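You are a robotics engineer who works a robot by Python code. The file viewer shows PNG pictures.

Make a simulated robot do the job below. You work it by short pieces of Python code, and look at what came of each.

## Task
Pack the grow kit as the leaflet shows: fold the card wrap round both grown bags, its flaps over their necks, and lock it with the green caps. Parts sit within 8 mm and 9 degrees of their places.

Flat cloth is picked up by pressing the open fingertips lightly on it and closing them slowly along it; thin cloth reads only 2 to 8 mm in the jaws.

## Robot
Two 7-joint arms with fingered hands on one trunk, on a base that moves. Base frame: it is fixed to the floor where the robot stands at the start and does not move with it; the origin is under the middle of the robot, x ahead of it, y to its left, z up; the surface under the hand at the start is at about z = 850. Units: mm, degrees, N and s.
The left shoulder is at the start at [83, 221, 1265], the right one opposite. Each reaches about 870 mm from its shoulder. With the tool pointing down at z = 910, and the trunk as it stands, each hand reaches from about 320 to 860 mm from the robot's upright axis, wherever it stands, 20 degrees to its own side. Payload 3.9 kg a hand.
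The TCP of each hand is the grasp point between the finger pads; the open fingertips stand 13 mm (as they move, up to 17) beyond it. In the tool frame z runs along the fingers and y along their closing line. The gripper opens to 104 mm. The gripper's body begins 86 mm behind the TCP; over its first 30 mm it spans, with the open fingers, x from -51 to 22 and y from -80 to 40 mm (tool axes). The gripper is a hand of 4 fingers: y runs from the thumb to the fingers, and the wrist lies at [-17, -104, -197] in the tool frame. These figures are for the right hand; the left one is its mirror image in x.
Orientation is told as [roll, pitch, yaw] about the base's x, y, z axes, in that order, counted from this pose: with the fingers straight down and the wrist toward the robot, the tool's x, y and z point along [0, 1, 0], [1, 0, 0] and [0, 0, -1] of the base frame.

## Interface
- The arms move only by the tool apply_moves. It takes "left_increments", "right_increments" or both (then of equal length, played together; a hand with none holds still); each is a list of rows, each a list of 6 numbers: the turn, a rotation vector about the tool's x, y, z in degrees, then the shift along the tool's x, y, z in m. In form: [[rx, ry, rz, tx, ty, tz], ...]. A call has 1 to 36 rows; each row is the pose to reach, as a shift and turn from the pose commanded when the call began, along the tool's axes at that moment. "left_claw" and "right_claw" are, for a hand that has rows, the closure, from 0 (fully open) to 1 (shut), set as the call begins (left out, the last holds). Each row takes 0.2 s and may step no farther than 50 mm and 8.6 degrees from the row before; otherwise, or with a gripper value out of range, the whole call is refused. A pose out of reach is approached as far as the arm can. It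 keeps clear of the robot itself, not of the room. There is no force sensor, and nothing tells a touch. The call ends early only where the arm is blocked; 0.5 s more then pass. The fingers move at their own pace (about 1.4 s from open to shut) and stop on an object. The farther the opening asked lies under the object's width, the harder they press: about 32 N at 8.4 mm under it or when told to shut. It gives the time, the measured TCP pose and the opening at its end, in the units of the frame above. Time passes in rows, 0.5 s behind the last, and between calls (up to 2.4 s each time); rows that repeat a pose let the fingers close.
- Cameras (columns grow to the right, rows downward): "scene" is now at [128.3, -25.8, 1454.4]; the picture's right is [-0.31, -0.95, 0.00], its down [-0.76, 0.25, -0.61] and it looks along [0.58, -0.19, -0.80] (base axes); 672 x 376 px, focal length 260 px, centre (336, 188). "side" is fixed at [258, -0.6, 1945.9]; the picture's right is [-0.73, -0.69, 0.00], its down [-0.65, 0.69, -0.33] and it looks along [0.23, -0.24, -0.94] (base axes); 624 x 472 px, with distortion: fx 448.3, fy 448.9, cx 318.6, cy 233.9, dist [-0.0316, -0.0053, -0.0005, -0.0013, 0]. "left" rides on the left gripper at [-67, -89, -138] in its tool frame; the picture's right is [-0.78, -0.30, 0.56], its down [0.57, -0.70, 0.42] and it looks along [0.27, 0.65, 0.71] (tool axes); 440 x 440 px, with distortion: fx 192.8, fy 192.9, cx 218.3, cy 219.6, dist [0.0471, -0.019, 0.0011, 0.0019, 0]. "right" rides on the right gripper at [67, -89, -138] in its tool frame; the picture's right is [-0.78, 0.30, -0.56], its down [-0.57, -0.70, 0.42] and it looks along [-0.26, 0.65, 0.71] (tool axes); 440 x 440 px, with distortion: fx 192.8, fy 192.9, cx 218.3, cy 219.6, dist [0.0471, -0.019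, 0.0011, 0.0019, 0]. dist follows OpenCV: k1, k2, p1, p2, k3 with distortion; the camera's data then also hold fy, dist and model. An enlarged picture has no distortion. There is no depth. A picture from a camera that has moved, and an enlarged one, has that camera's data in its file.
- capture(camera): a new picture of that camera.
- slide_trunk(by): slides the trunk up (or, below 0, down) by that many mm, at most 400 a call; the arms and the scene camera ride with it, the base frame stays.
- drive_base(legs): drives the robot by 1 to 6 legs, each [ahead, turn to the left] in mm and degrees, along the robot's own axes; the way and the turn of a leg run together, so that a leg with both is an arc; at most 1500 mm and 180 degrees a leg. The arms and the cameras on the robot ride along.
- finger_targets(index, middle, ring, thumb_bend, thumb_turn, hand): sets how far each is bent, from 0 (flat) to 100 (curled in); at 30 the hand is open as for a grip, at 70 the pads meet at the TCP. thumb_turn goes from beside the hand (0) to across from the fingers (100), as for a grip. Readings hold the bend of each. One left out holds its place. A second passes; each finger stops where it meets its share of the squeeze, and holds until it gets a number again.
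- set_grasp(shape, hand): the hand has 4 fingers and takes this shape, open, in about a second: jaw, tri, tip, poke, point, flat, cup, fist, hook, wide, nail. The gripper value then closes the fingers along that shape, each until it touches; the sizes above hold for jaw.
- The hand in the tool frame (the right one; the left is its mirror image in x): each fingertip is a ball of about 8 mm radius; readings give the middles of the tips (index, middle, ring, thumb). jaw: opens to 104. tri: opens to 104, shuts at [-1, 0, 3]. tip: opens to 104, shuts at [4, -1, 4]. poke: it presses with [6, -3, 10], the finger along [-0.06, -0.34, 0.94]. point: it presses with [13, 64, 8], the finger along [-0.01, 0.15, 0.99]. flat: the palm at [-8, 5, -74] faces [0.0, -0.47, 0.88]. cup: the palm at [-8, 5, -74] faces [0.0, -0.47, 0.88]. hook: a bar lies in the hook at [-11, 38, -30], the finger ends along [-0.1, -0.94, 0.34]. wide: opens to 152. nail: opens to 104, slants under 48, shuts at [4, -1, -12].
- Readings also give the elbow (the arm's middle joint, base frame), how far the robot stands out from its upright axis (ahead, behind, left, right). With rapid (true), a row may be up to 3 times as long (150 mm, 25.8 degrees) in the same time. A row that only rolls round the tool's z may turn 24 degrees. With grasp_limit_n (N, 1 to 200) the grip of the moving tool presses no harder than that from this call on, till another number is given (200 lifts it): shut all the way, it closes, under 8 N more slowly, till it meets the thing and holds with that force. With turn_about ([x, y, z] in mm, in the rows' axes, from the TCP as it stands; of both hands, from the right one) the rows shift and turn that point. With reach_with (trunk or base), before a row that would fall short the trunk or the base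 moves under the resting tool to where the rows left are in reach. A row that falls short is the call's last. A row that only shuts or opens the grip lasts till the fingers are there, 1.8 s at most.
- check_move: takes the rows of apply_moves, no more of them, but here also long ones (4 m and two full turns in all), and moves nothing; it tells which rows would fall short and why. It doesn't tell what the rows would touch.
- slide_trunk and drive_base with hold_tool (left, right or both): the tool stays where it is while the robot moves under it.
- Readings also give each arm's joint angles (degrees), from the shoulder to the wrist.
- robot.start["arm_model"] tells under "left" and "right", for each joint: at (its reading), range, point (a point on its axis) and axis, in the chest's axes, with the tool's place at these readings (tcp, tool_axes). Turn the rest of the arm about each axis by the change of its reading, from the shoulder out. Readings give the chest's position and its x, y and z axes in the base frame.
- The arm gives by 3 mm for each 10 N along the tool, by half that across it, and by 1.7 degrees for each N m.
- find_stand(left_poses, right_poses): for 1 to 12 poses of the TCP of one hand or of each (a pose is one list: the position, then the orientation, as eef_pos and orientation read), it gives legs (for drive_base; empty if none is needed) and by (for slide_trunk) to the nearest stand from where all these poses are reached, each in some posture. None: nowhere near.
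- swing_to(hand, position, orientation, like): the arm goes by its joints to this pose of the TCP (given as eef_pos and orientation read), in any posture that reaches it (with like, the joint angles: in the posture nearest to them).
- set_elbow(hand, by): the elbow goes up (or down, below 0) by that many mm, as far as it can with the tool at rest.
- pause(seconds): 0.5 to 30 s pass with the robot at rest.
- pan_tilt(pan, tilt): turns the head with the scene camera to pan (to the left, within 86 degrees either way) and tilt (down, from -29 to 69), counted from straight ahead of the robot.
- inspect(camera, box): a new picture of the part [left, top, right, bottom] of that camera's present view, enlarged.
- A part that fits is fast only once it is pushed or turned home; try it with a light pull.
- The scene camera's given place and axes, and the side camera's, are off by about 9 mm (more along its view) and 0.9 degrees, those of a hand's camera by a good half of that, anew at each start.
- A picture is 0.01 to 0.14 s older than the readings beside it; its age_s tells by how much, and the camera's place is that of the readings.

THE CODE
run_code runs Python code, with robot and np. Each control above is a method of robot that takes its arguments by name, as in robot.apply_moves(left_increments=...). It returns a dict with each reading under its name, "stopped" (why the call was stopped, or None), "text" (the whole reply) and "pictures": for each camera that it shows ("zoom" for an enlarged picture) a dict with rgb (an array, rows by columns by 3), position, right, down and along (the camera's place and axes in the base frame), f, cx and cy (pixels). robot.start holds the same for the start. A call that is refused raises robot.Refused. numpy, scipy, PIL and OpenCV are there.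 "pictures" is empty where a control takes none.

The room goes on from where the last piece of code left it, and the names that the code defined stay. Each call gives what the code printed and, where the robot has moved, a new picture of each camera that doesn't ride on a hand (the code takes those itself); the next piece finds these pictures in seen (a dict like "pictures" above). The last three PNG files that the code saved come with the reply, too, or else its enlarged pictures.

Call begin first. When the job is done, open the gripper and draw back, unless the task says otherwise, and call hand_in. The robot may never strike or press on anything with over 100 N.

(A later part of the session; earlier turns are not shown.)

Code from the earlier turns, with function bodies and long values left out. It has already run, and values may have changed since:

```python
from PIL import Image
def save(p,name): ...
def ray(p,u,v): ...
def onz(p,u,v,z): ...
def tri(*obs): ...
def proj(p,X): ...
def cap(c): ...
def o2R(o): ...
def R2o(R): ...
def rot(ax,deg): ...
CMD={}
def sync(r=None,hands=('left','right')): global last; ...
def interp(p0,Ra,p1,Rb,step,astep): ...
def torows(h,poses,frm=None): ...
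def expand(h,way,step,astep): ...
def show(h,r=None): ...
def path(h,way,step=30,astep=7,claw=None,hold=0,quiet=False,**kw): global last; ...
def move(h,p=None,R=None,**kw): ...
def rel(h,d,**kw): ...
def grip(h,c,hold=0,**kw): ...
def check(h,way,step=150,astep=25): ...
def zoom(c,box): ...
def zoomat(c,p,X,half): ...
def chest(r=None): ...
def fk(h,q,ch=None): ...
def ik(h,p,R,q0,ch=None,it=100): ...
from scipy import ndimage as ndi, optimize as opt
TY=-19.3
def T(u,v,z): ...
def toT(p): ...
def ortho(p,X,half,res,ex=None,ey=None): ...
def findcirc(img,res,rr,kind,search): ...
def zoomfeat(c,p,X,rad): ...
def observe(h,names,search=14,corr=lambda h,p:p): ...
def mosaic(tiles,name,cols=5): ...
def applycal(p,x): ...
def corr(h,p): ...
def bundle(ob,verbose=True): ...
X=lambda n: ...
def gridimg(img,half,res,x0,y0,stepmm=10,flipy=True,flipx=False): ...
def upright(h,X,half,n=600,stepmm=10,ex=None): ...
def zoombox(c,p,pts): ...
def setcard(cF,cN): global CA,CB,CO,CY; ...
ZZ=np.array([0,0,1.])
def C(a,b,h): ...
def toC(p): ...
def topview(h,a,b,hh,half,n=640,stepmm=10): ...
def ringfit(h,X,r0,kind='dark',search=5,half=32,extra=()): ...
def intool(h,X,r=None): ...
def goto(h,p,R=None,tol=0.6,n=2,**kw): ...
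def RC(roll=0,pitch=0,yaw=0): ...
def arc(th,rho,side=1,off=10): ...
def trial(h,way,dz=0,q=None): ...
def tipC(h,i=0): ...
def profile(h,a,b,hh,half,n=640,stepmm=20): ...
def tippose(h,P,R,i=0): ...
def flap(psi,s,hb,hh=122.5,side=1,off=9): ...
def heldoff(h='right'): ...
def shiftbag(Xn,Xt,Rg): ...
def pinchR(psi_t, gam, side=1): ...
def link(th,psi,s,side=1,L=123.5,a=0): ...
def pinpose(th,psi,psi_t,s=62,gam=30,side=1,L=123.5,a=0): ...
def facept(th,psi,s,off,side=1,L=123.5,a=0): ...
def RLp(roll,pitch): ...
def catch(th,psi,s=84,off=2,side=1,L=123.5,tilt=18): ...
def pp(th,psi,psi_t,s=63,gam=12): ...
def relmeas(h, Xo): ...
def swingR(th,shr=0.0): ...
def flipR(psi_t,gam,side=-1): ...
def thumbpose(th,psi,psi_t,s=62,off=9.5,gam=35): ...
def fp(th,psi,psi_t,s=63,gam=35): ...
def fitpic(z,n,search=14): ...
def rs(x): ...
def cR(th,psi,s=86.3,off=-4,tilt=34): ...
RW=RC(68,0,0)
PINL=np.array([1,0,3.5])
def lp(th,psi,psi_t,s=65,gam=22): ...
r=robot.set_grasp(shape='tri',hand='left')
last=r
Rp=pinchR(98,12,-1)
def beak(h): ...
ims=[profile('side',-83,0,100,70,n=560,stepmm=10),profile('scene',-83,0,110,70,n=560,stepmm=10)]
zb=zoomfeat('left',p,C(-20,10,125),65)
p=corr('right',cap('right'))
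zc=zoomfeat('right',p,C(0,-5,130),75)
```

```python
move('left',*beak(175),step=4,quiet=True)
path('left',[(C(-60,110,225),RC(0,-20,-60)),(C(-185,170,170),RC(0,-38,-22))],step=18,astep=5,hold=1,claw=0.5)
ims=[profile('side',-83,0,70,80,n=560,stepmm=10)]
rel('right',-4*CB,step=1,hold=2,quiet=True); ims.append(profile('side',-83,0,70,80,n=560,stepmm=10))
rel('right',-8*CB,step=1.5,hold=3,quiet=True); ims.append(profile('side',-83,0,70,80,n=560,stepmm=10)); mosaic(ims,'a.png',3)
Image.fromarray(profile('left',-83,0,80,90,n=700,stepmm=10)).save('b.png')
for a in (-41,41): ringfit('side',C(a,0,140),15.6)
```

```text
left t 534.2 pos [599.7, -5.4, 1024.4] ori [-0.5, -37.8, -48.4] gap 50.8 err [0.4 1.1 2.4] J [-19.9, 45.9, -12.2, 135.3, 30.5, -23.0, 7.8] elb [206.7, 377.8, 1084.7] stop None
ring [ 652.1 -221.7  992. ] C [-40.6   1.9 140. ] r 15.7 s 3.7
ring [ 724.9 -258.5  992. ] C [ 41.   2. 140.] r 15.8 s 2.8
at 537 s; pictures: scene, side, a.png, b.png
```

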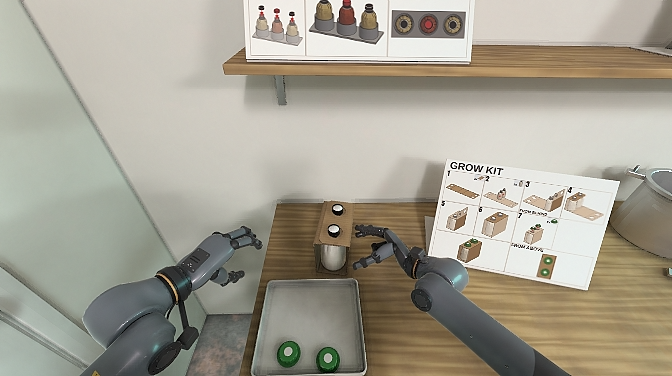

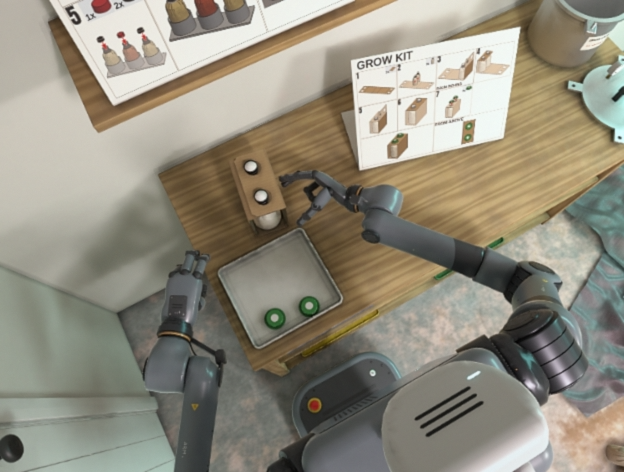

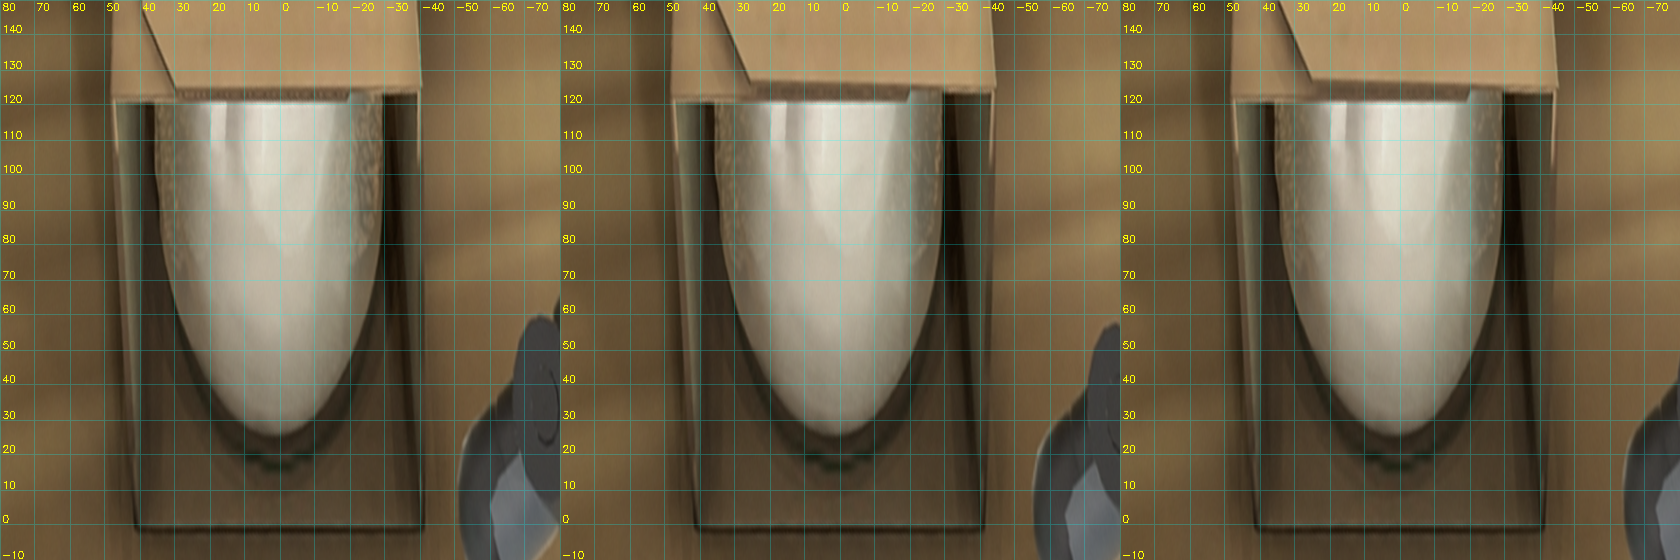

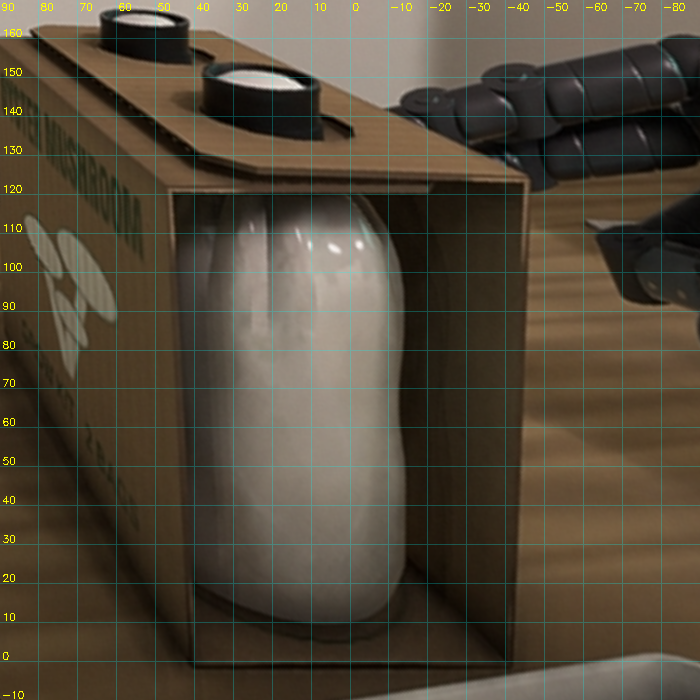

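```python
path('right',[tippose('right',C(-10,-130,130),RW),(C(-160,-200,170),RC(20,-20,40))],step=18,astep=5,quiet=True)
r=robot.set_grasp(shape='tri',hand='right'); last=r
def RT(roll=0,pitch=0,yaw=0): return rot(ZZ,TY)@o2R([roll,pitch,yaw])
way=[(T(500,-110,960),RT(0,-35,80))]
trial('right',way); txt=check('right',way); print(txt[:200])
if 'every row' in txt:
    path('right',way,step=18,astep=5,claw=0.5,hold=2)
    im,z,ex=upright('right',X('kR')-[0,0,5],40,stepmm=5); Image.fromarray(im).save('a.png'); print(z['position'],ex)
    save(cap('right'),'b.png')
    Image.fromarray(topview('side',*toC((X('kR')+X('kL'))/2),85,700)).save('c.png')
for n in ('kR','kL'): ringfit('side',X(n),8.9,kind='disc')
```

```text
q [ 41.  81. -86. 113.   8.  33.  42.] e 0.0 0.0 elbT [ 256. -491. 1253.] wristT [ 482. -308. 1061.]
every row is in reach
right fingertips at the last pose, as now bent (base frame): [[449.0, -221.0, 991.0], [470.0, -230.0, 992.0], [443.0, -316.0, 1001.0], [411.0, -312.0, 925.0]]
right t 545.0 pos [436.6, -270.5, 961.0] ori [-0.2, -34.8, 60.7] gap 51.5 err [ 1.1 -1.4  1. ] J [50.3, 82.5, -96.2, 115.1, 15.8, 33.4, 35.1] elb [92.0, -547.2, 1273.5] stop None
[ 303.2 -374.1 1020.2] [ 0.9 -0.4  0. ]
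ring [ 411.5 -127.5  869. ] C [-297.8  -22.8   17. ] r 9.0 s 9.9
ring [451.5 -50.2 869.4] C [-297.1   64.3   17.3] r 9.0 s 9.9
at 545 s; pictures: scene, side, a.png, b.png, c.png
```

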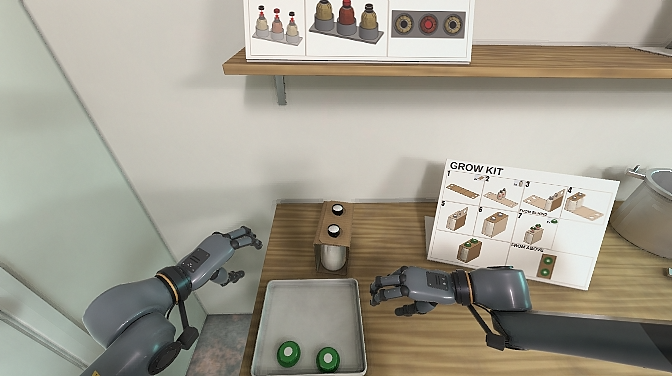

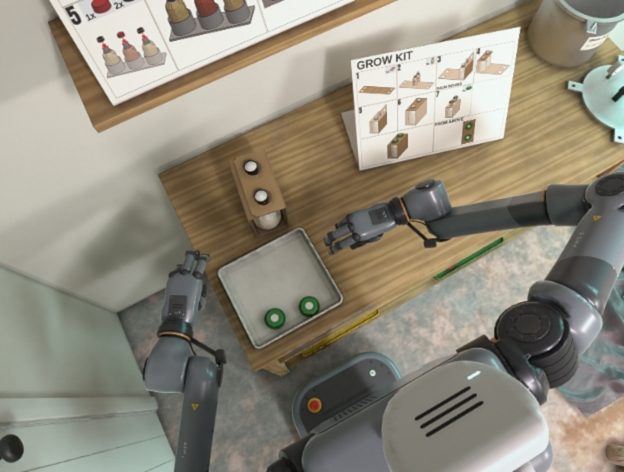

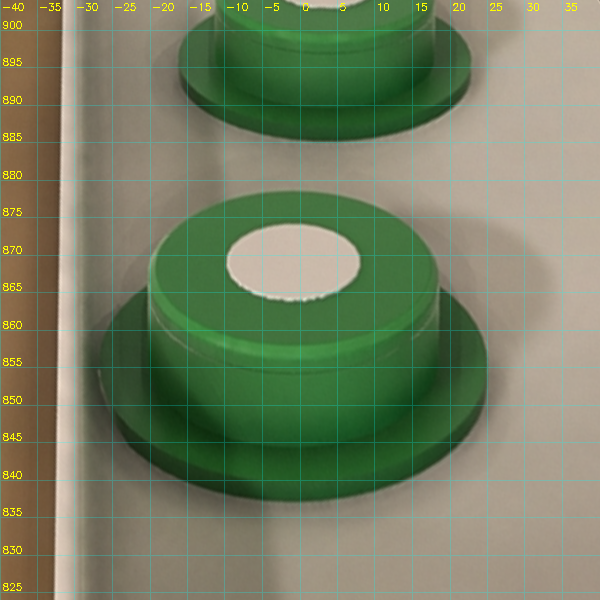

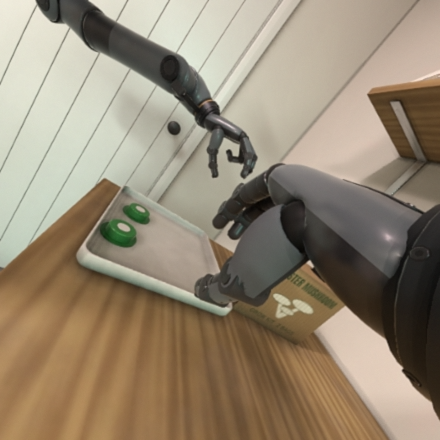

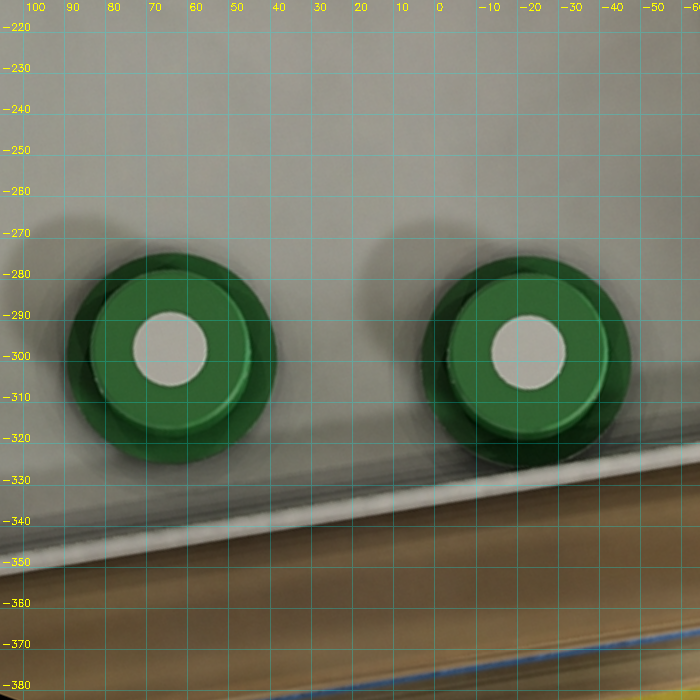

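```python
Rk=RT(0,0,78); OFF=np.array([-1.0,-1.0,0])
KR=np.array([411.6,-127.6,869.2])
pk=np.r_[KR[:2],867.8]-Rk@OFF
way=[(pk+[0,0,70],Rk),(pk+[0,0,22],Rk)]
trial('right',way); txt=check('right',way); print(txt[:200])
path('right',way,step=15,astep=5,claw=0.48,hold=2,grasp_limit_n=20)
Xo,im,z=ringfit('right',KR,8.9,kind='disc'); print('in tool',intool('right',Xo)); Image.fromarray(im).save('a.png')
print(last['right_fingertips']); save(cap('right'),'b.png')
```

```text
q [  77.   59. -109.  134.   35.  -28.   40.] e 0.0 0.0 elbT [ 386. -400. 1291.] wristT [ 425.  -89. 1134.]
 q [ 57.  56. -96. 129.  36. -34.  26.] e 0.0 0.0 elbT [ 359. -411. 1208.] wristT [ 425.  -89. 1086.]
every row is in reach
right fingertips at the last pose, as now bent (base frame): [[421.0, -92.0, 886.0], [439.0, -103.0, 886.0], [433.0, -148.0, 944.0], [394.0, -156.0, 887.0]]
right t 548.4 pos [411.7, -125.7, 889.5] ori [-0.3, 0.2, 58.4] gap 54.0 err [ 0.4  0.5 -0.3] J [78.4, 52.6, -119.1, 125.2, 15.8, -20.9, 57.0] elb [256.6, -487.1, 1283.8] stop None
ring [ 411.8 -127.7  869.2] C [-297.4  -22.8   17.2] r 8.9 s 11.1
in tool [-1.1 -1.6 20.3]
[[10.0, 35.1, 3.5], [-11.3, 35.4, 4.2], [-30.1, -6.5, -54.4], [0.2, -34.8, 2.9]]
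at 548 s; pictures: scene, side, a.png, b.png
```

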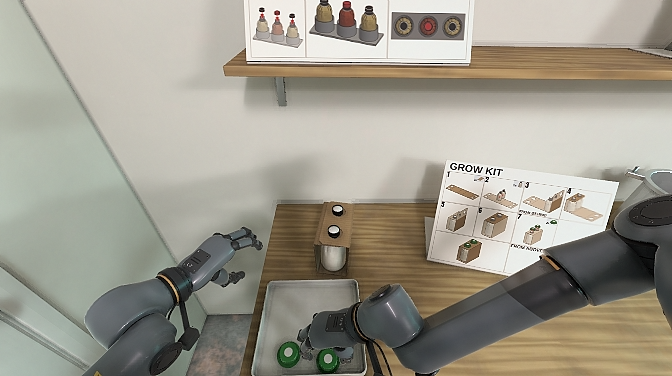

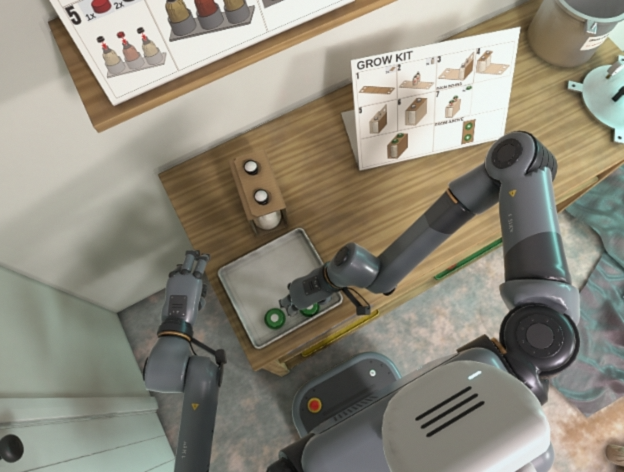

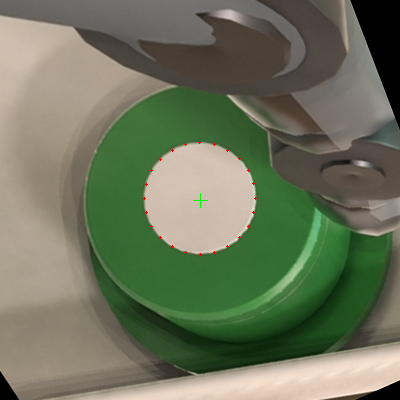

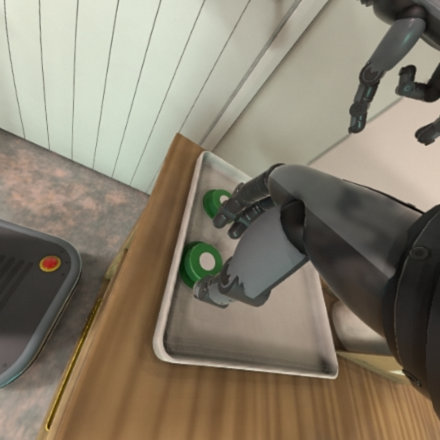

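```python
move('right',pk+0.8*(Rk@[0,-1,0]),step=5,hold=2)
grip('right',1.0,grasp_limit_n=20,hold=2); print(last['right_fingertips'])
Xo,im1,z=ringfit('right',KR,8.9,kind='disc'); t0=intool('right',Xo); print('in tool',t0)
rel('right',[0,0,40],step=6,hold=2); print(last['right_fingertips'])
Xe=np.array(last['right_eef_pos'])+o2R(last['right_orientation'])@t0
Xo,im2,z=ringfit('right',Xe,8.9,kind='disc'); print('in tool',intool('right',Xo)); mosaic([im1,im2],'a.png',2)
save(cap('right'),'b.png')
```

```text
right t 549.9 pos [413.1, -126.2, 867.5] ori [-0.3, 0.2, 58.4] gap 54.0 err [ 2.3  0.7 -0.3] J [74.2, 51.0, -118.1, 121.8, 13.6, -20.5, 56.4] elb [253.8, -486.2, 1263.0] stop None
right t 551.6 pos [411.0, -127.5, 868.7] ori [-0.2, 0.0, 58.5] gap 30.7 err [ 0.2 -0.6  0.9] J [74.2, 51.3, -118.1, 122.0, 13.5, -20.5, 56.4] elb [255.9, -484.9, 1265.7] stop None
[[8.7, 22.2, 3.9], [-10.6, 24.6, 3.5], [-29.6, -7.3, -58.0], [0.2, -25.9, 3.0]]
ring [ 410.8 -130.   869.2] C [-297.3  -25.4   17.2] r 8.7 s 9.7
in tool [-1.1 -2.3 -0.5]
right t 553.6 pos [410.5, -127.5, 908.2] ori [-0.2, 0.1, 58.5] gap 29.2 err [-0.3 -0.6  0.4] J [81.4, 54.2, -119.4, 128.0, 18.5, -21.2, 56.2] elb [253.8, -489.8, 1298.4] stop None
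[[9.0, 22.4, 4.8], [-10.9, 25.4, 4.7], [-30.2, -4.7, -64.4], [0.2, -25.9, 3.0]]
ring [ 410.3 -127.1  908.7] C [-299.1  -23.    56.7] r 8.6 s 9.4
in tool [ 0.4  0.2 -0.5]
at 554 s; pictures: scene, side, a.png, b.png
```

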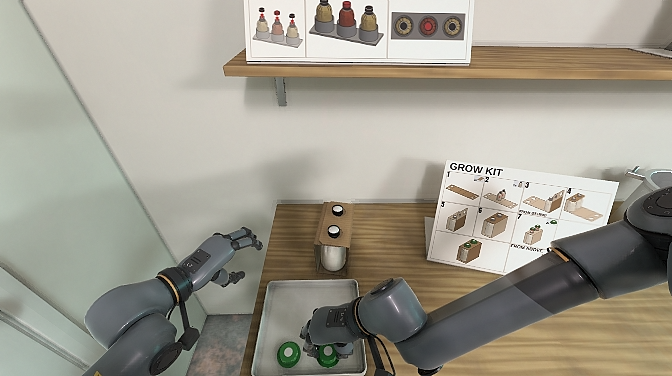

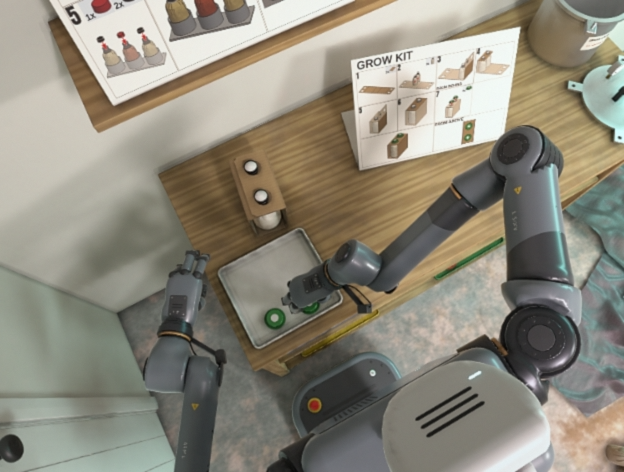

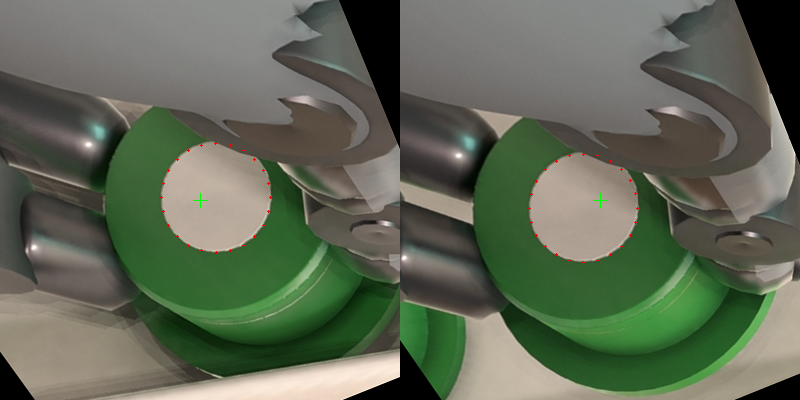

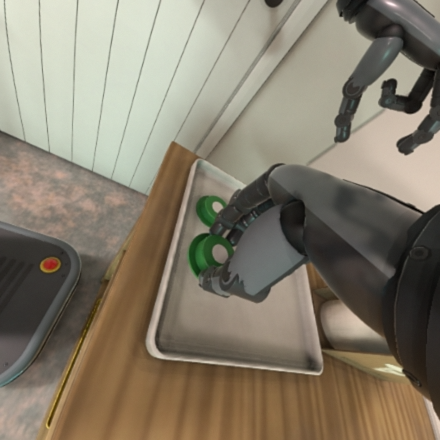

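```python
PA=(C(-61,182,146),RC(0,-55,-5)); PB=(C(99,213,146),RC(0,-55,-48))
trial('left',[PA,PB]); print(check('left',[PA,PB])[:120])
path('left',[PA],step=18,astep=5,claw=0.8,hold=1)
Rk2=RC(0,0,45); NF=C(41,2,140); NN=C(-40.6,1.9,140)
hov=NF+[0,0,16+8]
way=[(CMD['right'][0]+[0,0,140],None),(hov+[0,0,30],Rk2),(hov,Rk2)]
path('right',way[:2],step=15,astep=4,quiet=True); move('right',*way[2],step=5,hold=2); print(last['right_fingertips'])
im,z,ex=upright('left',NF+[0,0,8],35,n=700,stepmm=5); Image.fromarray(im).save('a.png'); print(toC(z['position']),ex@CA,ex@CB)
p=corr('right',cap('right')); save(zoomfeat('right',p,NF+[0,0,10],45),'b.png')
```

```text
q [ -6.  10. -13. 107.   4.  -7.   4.] e 0.0 0.0 elbT [134. 265. 999.] wristT [ 480.  252. 1025.]
 q [  60.   22. -142.    5.   88.   71.   56.] e 25.1 2.1 elbT [ 396.  274. 1140.] wristT [ 718.  375. 1038.]
left hand would fall short: row 3 (row 3: the arm is stretched; short by 16.0 mm and 4.0 degrees; the last pose is in re
left t 555.9 pos [715.6, -50.1, 996.7] ori [0.0, -54.9, -31.8] gap 20.9 err [ 0.3  1.8 -1.3] J [-6.3, 8.9, -12.2, 107.6, 8.9, -7.8, -1.3] elb [211.1, 203.4, 1000.1] stop None
right t 564.7 pos [725.6, -260.6, 1015.1] ori [-0.1, 0.1, 17.8] gap 29.4 err [ 0.7 -2.1 -0.9] J [111.0, 27.4, -145.8, 70.0, 14.5, 14.2, 128.9] elb [337.0, -355.8, 1394.5] stop None
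[[8.7, 22.6, 4.1], [-11.8, 20.7, 3.1], [-30.1, -4.0, -63.6], [1.1, -26.2, 3.4]]
[-226.9  130.6  149.3] -0.43269403747529284 -0.9015408309851141
at 565 s; pictures: scene, side, a.png, b.png
```

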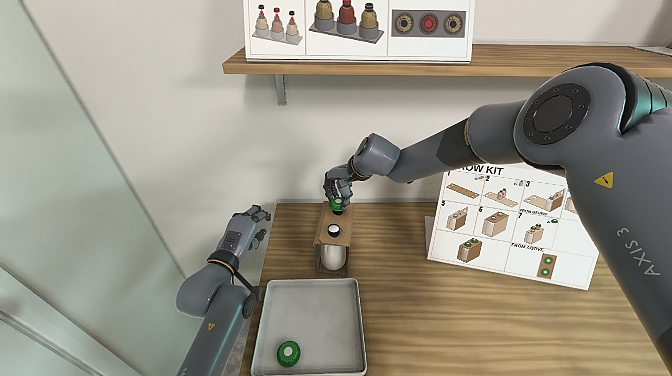

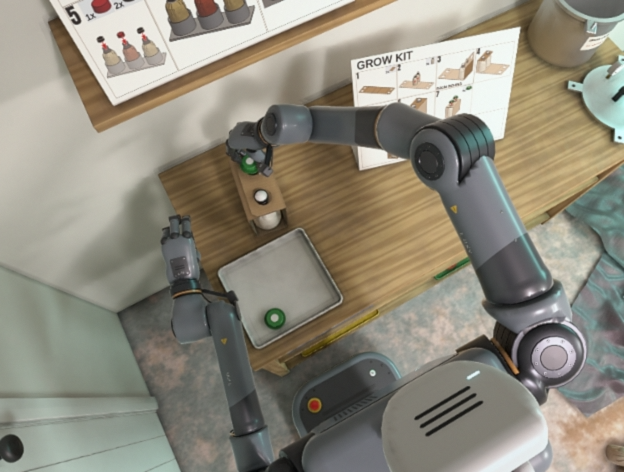

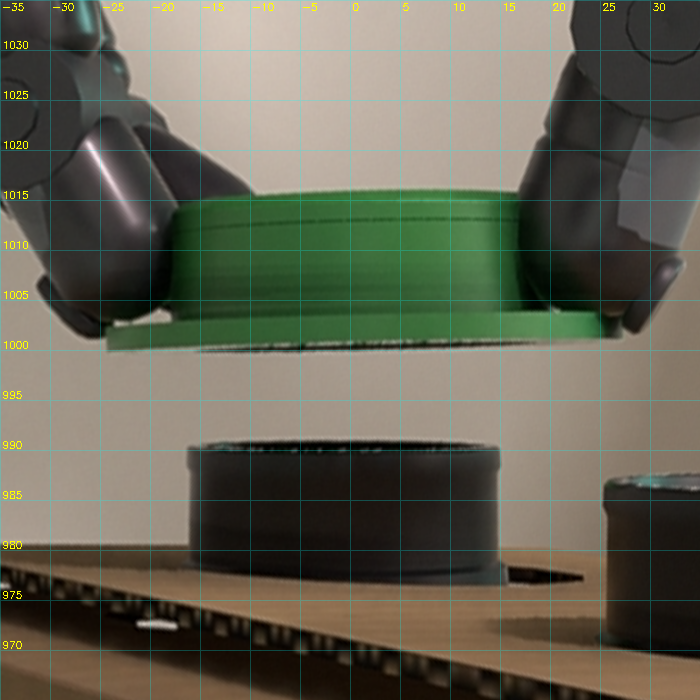

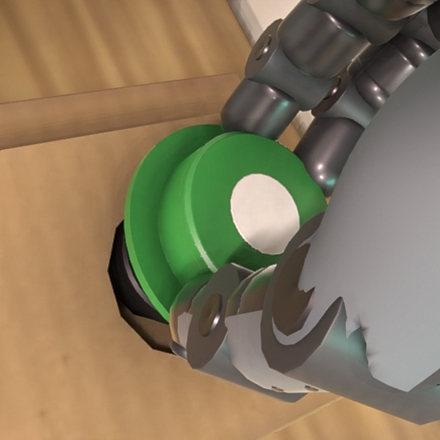

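```python
r=robot.set_elbow(hand='right',by=-120); last=r; show('right')
PB=(C(62,200,146),RC(0,-55,-42)); print(check('left',[PB])[:60])
def capfit(X,half=35,n=700):
    p=corr('left',cap('left')); X=np.array(X); d=X-p['position']; d[2]=0; d/=np.linalg.norm(d); ex=np.array([d[1],-d[0],0])
    z=corr('left',zoombox('left',p,[X+a*half*ex+b*half*ZZ for a in(-1,1) for b in(-1,1)])); res=2*half/n
    img,back=ortho(z,X,half,res,ex,-ZZ); f=img.astype(int)
    G=(f[...,1]-np.maximum(f[...,0],f[...,2])>12)
    lab,k=ndi.label(ndi.binary_opening(G,iterations=2)); G=lab==(np.argmax(np.bincount(lab.ravel())[1:])+1)
    ys,xs=np.nonzero(G); l,r_=xs.min(),xs.max(); U=lambda c:(c-(n-1)/2)*res; Z=lambda r:X[2]-(r-(n-1)/2)*res
    zl=Z(ys[xs<l+15].max()); zr=Z(ys[xs>r_-15].max())
    print('cam',toC(z['position']),'ex(a,b) %.3f %.3f'%(ex@CA,ex@CB),'flange %.1f..%.1f mid %.2f; bottom L %.1f R %.1f tilt %.1f'%(U(l),U(r_),U((l+r_)/2),zl,zr,np.degrees((zr-zl)/50)))
    return gridimg(img,half,res,0,X[2],5)
imA=capfit(NF+[0,0,8])
path('left',[PB],step=18,astep=5,hold=2)
imB=capfit(NF+[0,0,8]); mosaic([imA,imB],'a.png',2)
```

```text
right t 566.6 pos [724.8, -261.1, 1017.0] ori [-0.2, -0.1, 17.7] gap 29.1 err [-0.1 -2.6  1. ] J [89.9, 37.0, -103.2, 57.1, -63.5, 32.2, 172.6] elb [324.0, -414.6, 1321.7] stop None
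every row is in reach
left fingertips at the last pose, as n
cam [-227.1  130.5  149.3] ex(a,b) -0.432 -0.902 flange -23.8..26.2 mid 1.20; bottom L 1001.1 R 1001.9 tilt 0.9
left t 569.1 pos [834.5, -89.8, 998.1] ori [-0.4, -55.2, -68.7] gap 20.9 err [1.3 1.6 0.1] J [49.5, 44.1, -74.1, 47.8, 30.3, 48.8, 43.4] elb [466.7, 230.0, 1160.5] stop None
cam [-102.   258.6  148.5] ex(a,b) -0.873 -0.487 flange -25.0..26.0 mid 0.50; bottom L 1000.8 R 1001.9 tilt 1.3
at 569 s; pictures: scene, side, a.png
```

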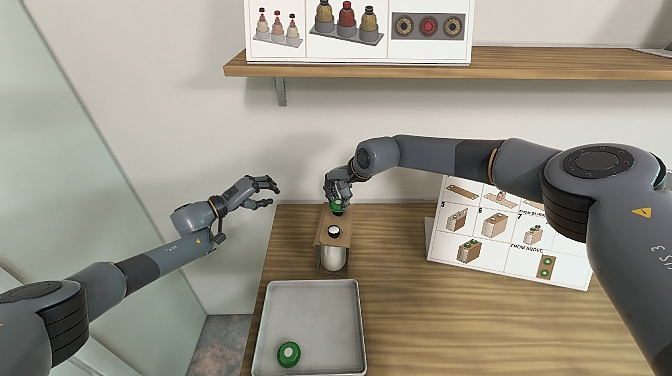

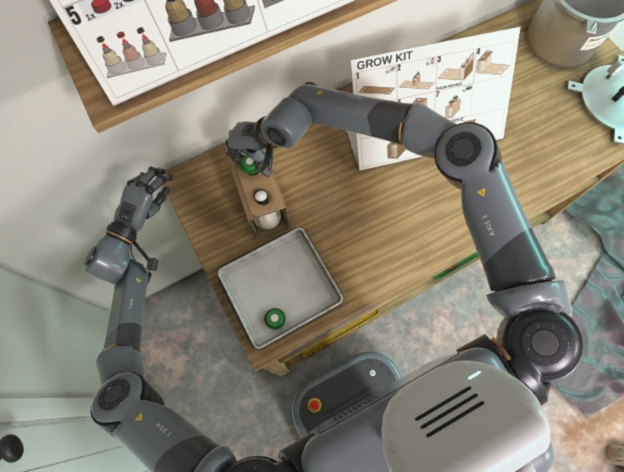

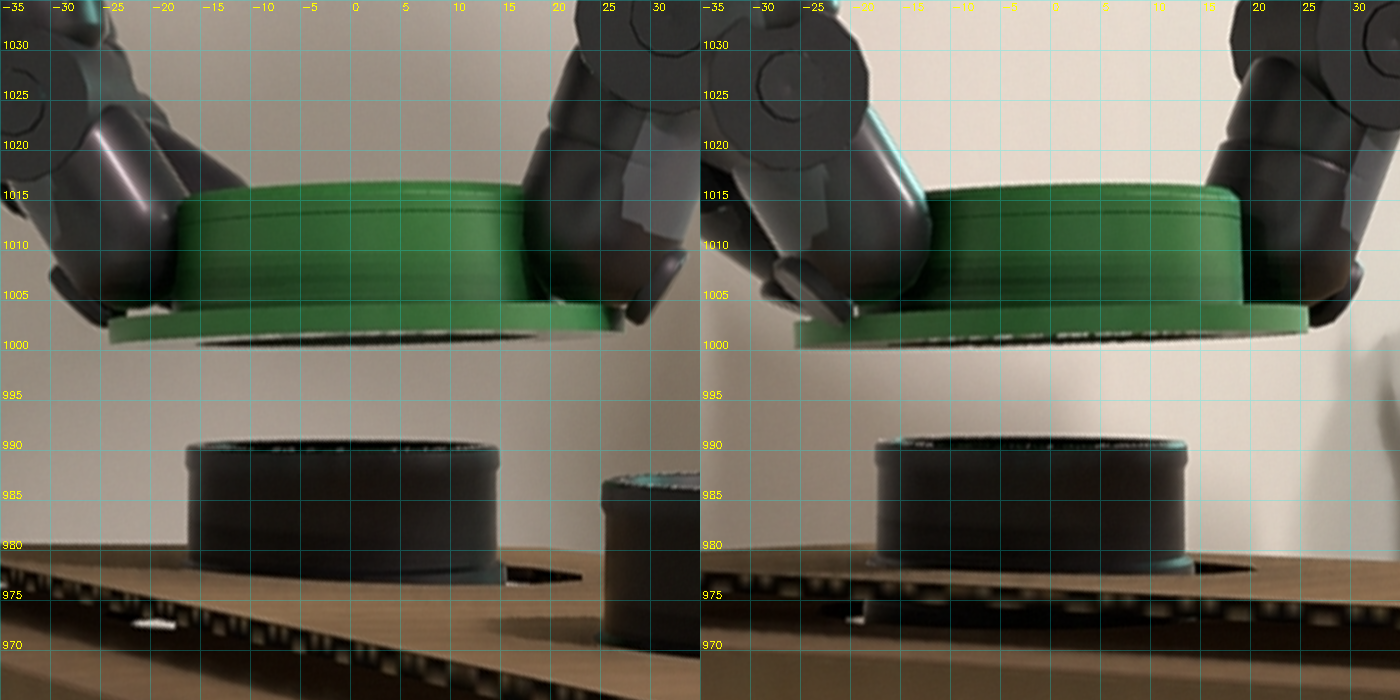

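```python
rel('right',[0,0,25],step=6,quiet=True)
r=robot.set_elbow(hand='right',by=80); last=r; show('right')
move('right',C(-150,0,190),RC(0,0,40),step=15,astep=4,hold=1)
r=robot.set_elbow(hand='right',by=-230); last=r; show('right')
```

```text
right t 572.1 pos [725.2, -260.6, 1042.4] ori [-0.1, 0.0, 17.8] gap 27.1 err [ 0.3 -2.1  1.4] J [113.8, 28.9, -145.6, 70.3, 9.8, 16.7, 133.8] elb [330.4, -356.7, 1410.8] stop None
!! None t: 574.5
left_eef_pos: [834.6, -90.5, 997.0]
left_orientation: [-0.4, -55.2, -68.4]
left_finger_gap: 20.9
left_shape: tri
left_bend: [62.0, 62.0, 95.0, 62.0, 100.0]
left_fingertips: [[-8.0, 17.5, 3.6], [10.9, 18.3, 4.0], [29.3, -7.9, -54.5], [-0.1, -19.3, 2.9]]
left_joint angles: [50.0, 44.9, -75.2, 49.1, 31.9, 48.4, 42.8]
left_elbow: [467.3, 232.5, 1165.5]
right_eef_pos: [601.8, -198.4, 1041.1]
right_orientation: [0.7, 0.1, 15.2]
right_finger_gap: 27.1
right_shape: tri
right_bend: [60.0, 60.0, 
right t 574.5 pos [601.8, -198.4, 1041.1] ori [0.7, 0.1, 15.2] gap 27.1 err [0. 0. 0.] J [128.8, 35.0, -147.4, 102.4, -14.0, -0.7, 162.8] elb [288.8, -348.2, 1486.7] stop None
right t 575.0 pos [602.0, -198.3, 1041.6] ori [0.7, 0.1, 15.2] gap 27.1 err [0.2 0.1 0.5] J [128.8, 35.1, -147.3, 102.3, -13.9, -0.5, 162.7] elb [292.2, -351.9, 1487.1] stop None
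at 575 s; pictures: scene, side
```

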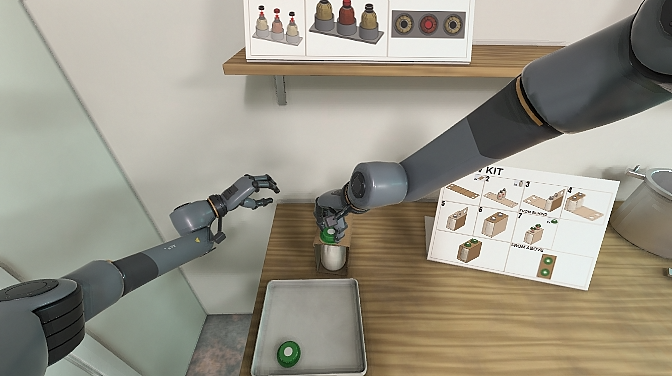

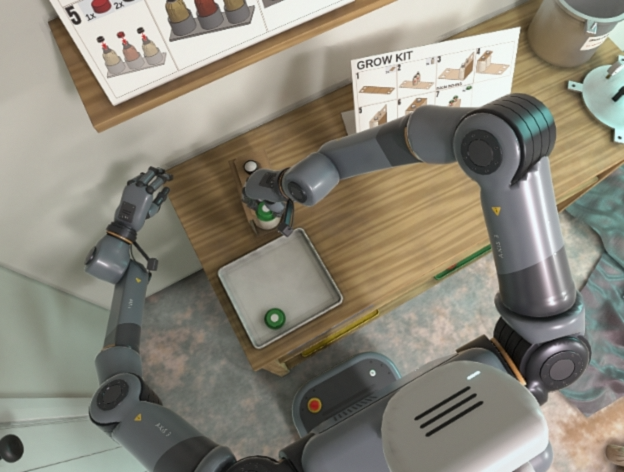

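```python
q=np.array(last['right_joint angles'])
for dj in (-15,-25):
    q2=q.copy(); q2[5]+=dj; p,R,pts,_=fk('right',q2); print(dj,toC(p),R2o(R))
pt=C(-150,-60,260); Rt=RC(0,0,40)
qg,ep,er,pts=ik('right',pt,Rt,[56,45,-62,115,42,-65,50]); print(qg,ep,er)
for k in np.linspace(0,1,9):
    p,R,pts,_=fk('right',q+(qg-q)*k); print(round(k,2),toC(p),R2o(R),toT(pts[3]),toT(pts[5]))
```

```text
-15 [-50.2  18.4 223.8] [ -2.6 -14.3  12.8]
-25 [-23.7  26.5 251.1] [ -4.5 -23.9  11.5]
[ 60.   63.7 -57.9 133.5  55.7 -69.2  52.5] 2.428351918216984e-13 2.1077752063714327e-14
0.0 [-96.1   0.8 192.6] [ 0.7  0.1 15.2] [ 389.6 -236.2 1488.5] [ 558.6  -62.5 1241.1]
0.12 [-130.2   60.6  193.3] [ 7.8 -6.3 18.6] [ 407.3 -259.9 1456.1] [ 535.7  -34.7 1225.3]
0.25 [-147.7   98.1  210.1] [ 12.3 -12.1  17.9] [ 418.3 -284.4 1422.9] [ 517.5  -16.4 1224.6]
0.38 [-150.8  112.4  231.6] [ 14.5 -15.9  14.9] [ 422.6 -309.6 1389.9] [ 505.7   -8.9 1234.2]
0.5 [-144.9  105.4  249.9] [ 14.5 -17.   11.4] [ 420.3 -335.  1358.1] [ 499.9  -12.6 1249.4]
0.62 [-137.2   80.6  261.2] [ 12.6 -15.5   8.9] [ 411.8 -360.4 1328.5] [ 498.3  -26.8 1266.5]
0.75 [-133.3   42.   265.2] [  9.1 -12.    8.2] [ 397.4 -385.1 1302.1] [ 498.3  -49.6 1282.9]
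0.88 [-137.1   -6.1  263.9] [ 4.6 -6.7  9.6] [ 377.9 -408.8 1279.6] [ 497.2  -78.7 1297. ]
1.0 [-150.  -60.  260.] [-0.   0.  13.1] [ 354.1 -430.9 1261.9] [ 492.9 -111.  1308.6]
at 575 s; pictures: none, as the robot has not moved
```

```python
r=robot.swing_to(hand='right',position=list(map(float,pt)),orientation=list(map(float,R2o(Rt))),like=list(map(float,qg))); sync(r,('right',)); show('right')
move('right',hov+[0,0,35],Rk2,step=15,astep=4,quiet=True); move('right',hov+[0,0,-3],step=5,hold=2); print(last['right_fingertips'])
imB=capfit(NF+[0,0,8]); path('left',[PA],step=18,astep=5,hold=2); imA=capfit(NF+[0,0,8]); mosaic([imA,imB],'a.png',2)
```

```text
right t 580.0 pos [576.9, -170.8, 1123.9] ori [3.3, 0.9, 12.9] gap 27.2 err [0. 0. 0.] J [142.1, 37.6, -147.8, 108.2, -15.9, 6.8, 173.6] elb [245.4, -331.6, 1542.1] stop None
right t 585.9 pos [724.8, -258.2, 1010.7] ori [-0.3, -0.2, 17.9] gap 27.0 err [-0.1  0.3 -2.3] J [105.3, 30.5, -137.2, 64.9, -10.6, 16.6, 146.1] elb [336.1, -371.7, 1380.4] stop None
[[8.9, 20.7, 3.6], [-11.4, 21.2, 3.2], [-30.1, -4.0, -63.6], [-0.1, -24.8, 2.4]]
cam [-100.8  258.9  150.1] ex(a,b) -0.875 -0.483 flange -25.1..26.2 mid 0.55; bottom L 997.1 R 998.0 tilt 1.0
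left t 588.4 pos [716.1, -50.6, 999.1] ori [0.1, -54.6, -32.0] gap 20.9 err [0.8 1.3 1.1] J [-6.4, 8.4, -11.7, 108.2, 13.1, -8.9, -5.8] elb [209.1, 203.8, 1000.8] stop None
cam [-227.1  131.3  151.5] ex(a,b) -0.434 -0.901 flange -25.0..25.4 mid 0.20; bottom L 997.2 R 997.1 tilt -0.1
at 588 s; pictures: scene, side, a.png
```

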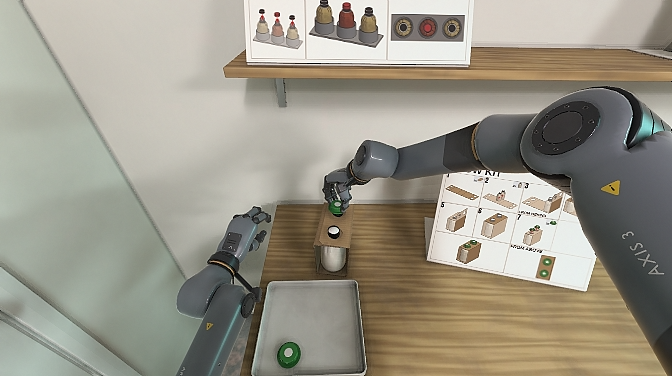

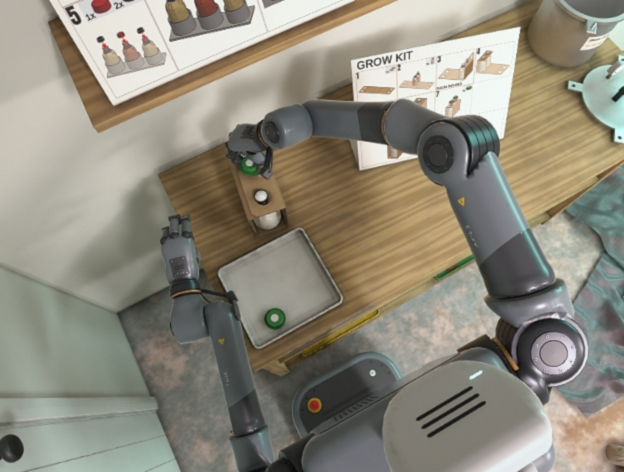

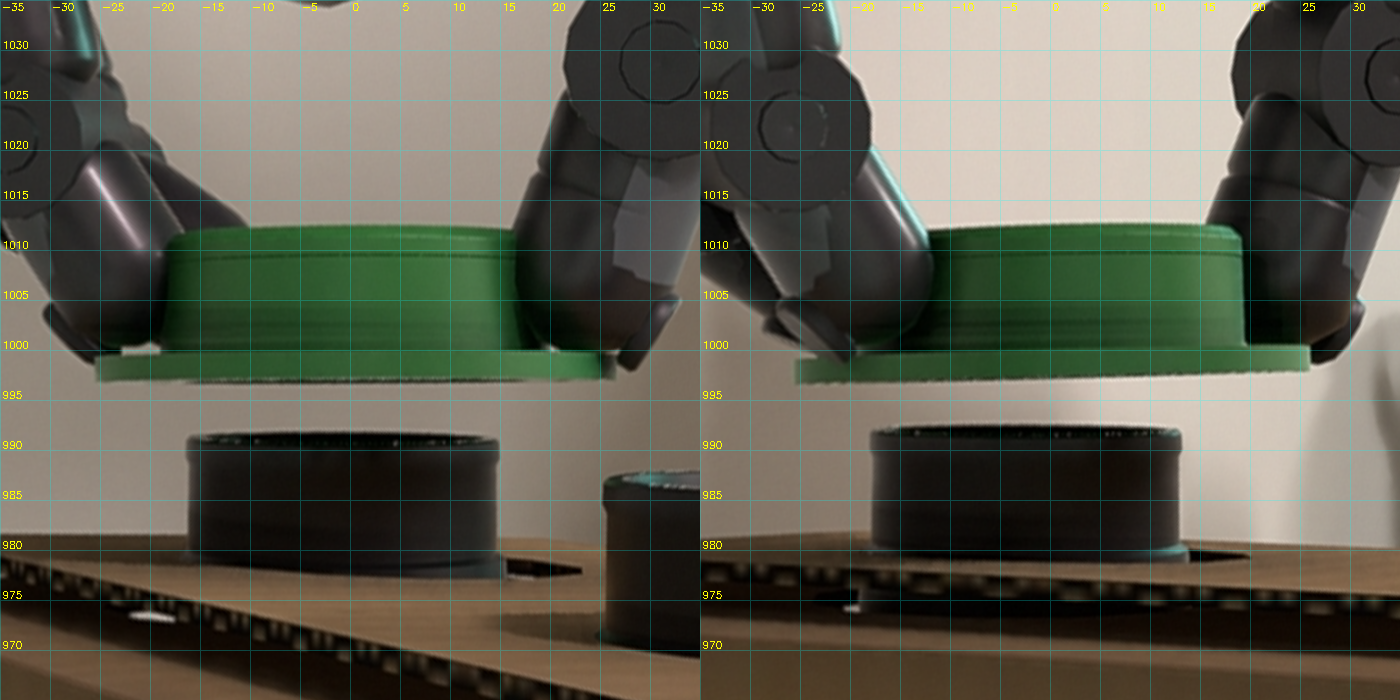

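```python
print([l for l in r['text'].split('\n') if not l.startswith(('left_','right_'))])
def neckfit(X,half=35,n=700,zrow=-3.0):
    # cap and neck in one picture; returns the cap's offset along the picture's right
    p=corr('left',cap('left')); X=np.array(X); d=X-p['position']; d[2]=0; d/=np.linalg.norm(d); ex=np.array([d[1],-d[0],0]); Xc=X+[0,0,6]
    z=corr('left',zoombox('left',p,[Xc+a*half*ex+b*half*ZZ for a in(-1,1) for b in(-1,1)])); res=2*half/n
    img,back=ortho(z,Xc,half,res,ex,-ZZ); f=img.astype(int)
    G=(f[...,1]-np.maximum(f[...,0],f[...,2])>9)
    lab,k=ndi.label(ndi.binary_opening(G,iterations=2)); G=lab==(np.argmax(np.bincount(lab.ravel())[1:])+1)
    ys,xs=np.nonzero(G); l,r_=xs.min(),xs.max(); U=lambda c:(c-(n-1)/2)*res; Z=lambda r:Xc[2]-(r-(n-1)/2)*res
    row=int((n-1)/2+(Xc[2]-(X[2]+zrow))/res); g=ndi.gaussian_filter1d(f[row-10:row+10,:,0].mean(0),2); dg=np.gradient(g); u=U(np.arange(n))
    nl=u[np.where((u>-21)&(u<-10),dg,0).argmin()]; nr=u[np.where((u>10)&(u<21),dg,0).argmax()]
    off=U((l+r_)/2)-(nl+nr)/2
    print('ex %.3f %.3f'%(ex@CA,ex@CB),'flange %.1f..%.1f neck %.1f..%.1f off %.2f; bottom L %.1f R %.1f top %.1f'%(U(l),U(r_),nl,nr,off,Z(ys[xs<l+15].max()),Z(ys[xs>r_-15].max()),Z(ys.min())))
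    return gridimg(img,half,res,0,Xc[2],5),ex,off
move('right',CMD['right'][0]+3*CA+[0,0,-3],rot(CB,-1.5)@CMD['right'][1],step=2,hold=3)
imA,eA,oA=neckfit(NF); path('left',[PB],step=18,astep=5,hold=2,quiet=True); imB,eB,oB=neckfit(NF); mosaic([imA,imB],'a.png',2)
dd=np.linalg.solve([[eA@CA,eA@CB],[eB@CA,eB@CB]],[oA,oB]); print('offset a,b',dd)
```

```text
['t: 580.0', 'trunk travel left (down, up): [-742.0, 198.0]', 'robot x, y, heading: [64.6, -20.8, -19.3]', 'stands out: [781.0, 235.0, 435.0, 296.0]', 'chest position: [65.2, -22.9, 1289.2]', 'chest axes: [[0.945, -0.3269, -0.0002], [0.3269, 0.945, 0.0006], [0.0, -0.0006, 1.0]]', 'head pan, tilt: [0.0, 38.0]']
right t 589.6 pos [725.7, -259.7, 1009.5] ori [-0.9, -1.1, 17.9] gap 26.9 err [-1.9  0.2 -0.5] J [104.9, 30.5, -137.0, 65.0, -10.9, 15.2, 145.8] elb [337.1, -374.8, 1379.1] stop None
ex -0.435 -0.900 flange -26.2..24.0 neck -16.4..14.8 off -0.30; bottom L 994.4 R 993.9 top 1009.5
ex -0.874 -0.486 flange -26.8..24.6 neck -16.9..14.0 off 0.35; bottom L 994.6 R 994.4 top 1009.5
offset a,b [-0.8  0.7]
at 592 s; pictures: scene, side, a.png
```

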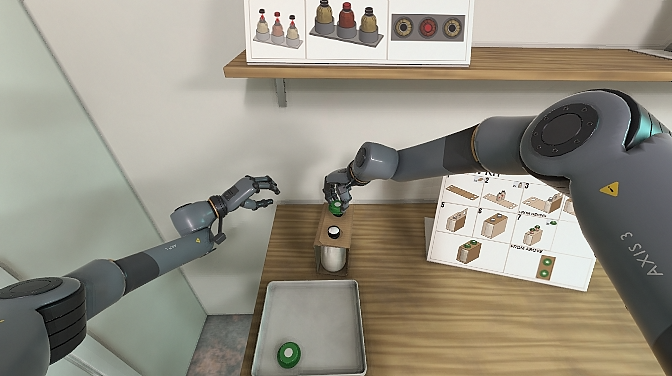

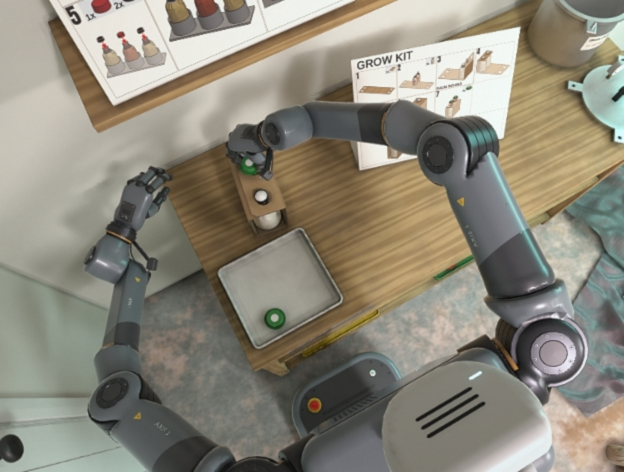

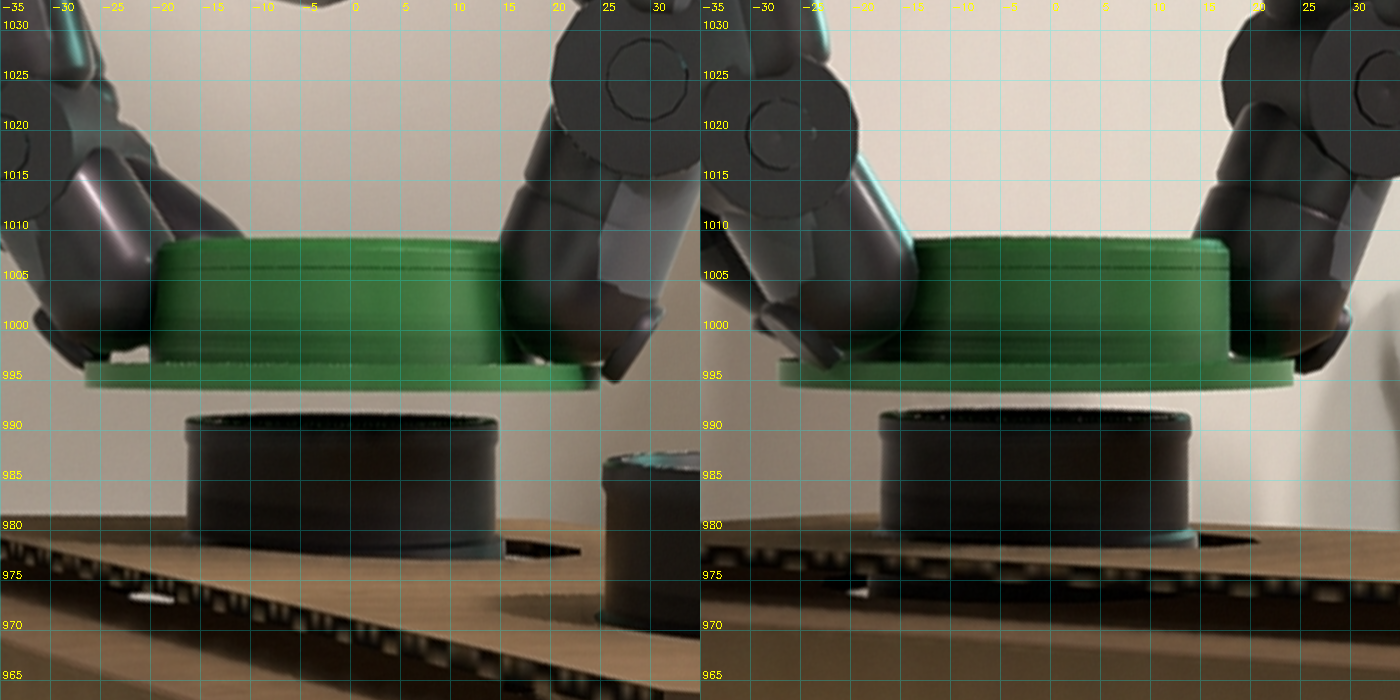

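```python
ims=[]; z0=CMD['right'][0][2]
for dz in (-6,-4,-4):
    rel('right',[0,0,dz],step=2,hold=2,quiet=True); print('cmd',CMD['right'][0][2]-z0,'err',np.array(last['right_eef_pos'])-CMD['right'][0],last['right_fingertips'][0],last['right_fingertips'][3])
    ims.append(neckfit(NF,n=560,zrow=-11)[0])
mosaic(ims,'a.png',3)
```

```text
cmd -6.0 err [-0.9  1.3 -1.3] [8.9, 20.7, 3.6] [-0.8, -24.9, 2.8]
ex -0.874 -0.486 flange -26.8..24.1 neck -16.8..13.8 off 0.12; bottom L 987.9 R 987.7 top 1002.7
cmd -10.0 err [-1.3  1.2 -0.4] [8.9, 20.7, 3.6] [-0.8, -24.9, 2.8]
ex -0.874 -0.486 flange -25.4..24.6 neck -16.7..13.9 off 0.94; bottom L 984.4 R 984.1 top 999.2
cmd -14.0 err [0.1 2.7 1.2] [8.9, 20.7, 3.6] [-0.8, -24.9, 2.8]
ex -0.874 -0.486 flange -24.3..24.1 neck -12.4..20.9 off -4.38; bottom L 980.2 R 980.5 top 995.9
at 595 s; pictures: scene, side, a.png
```

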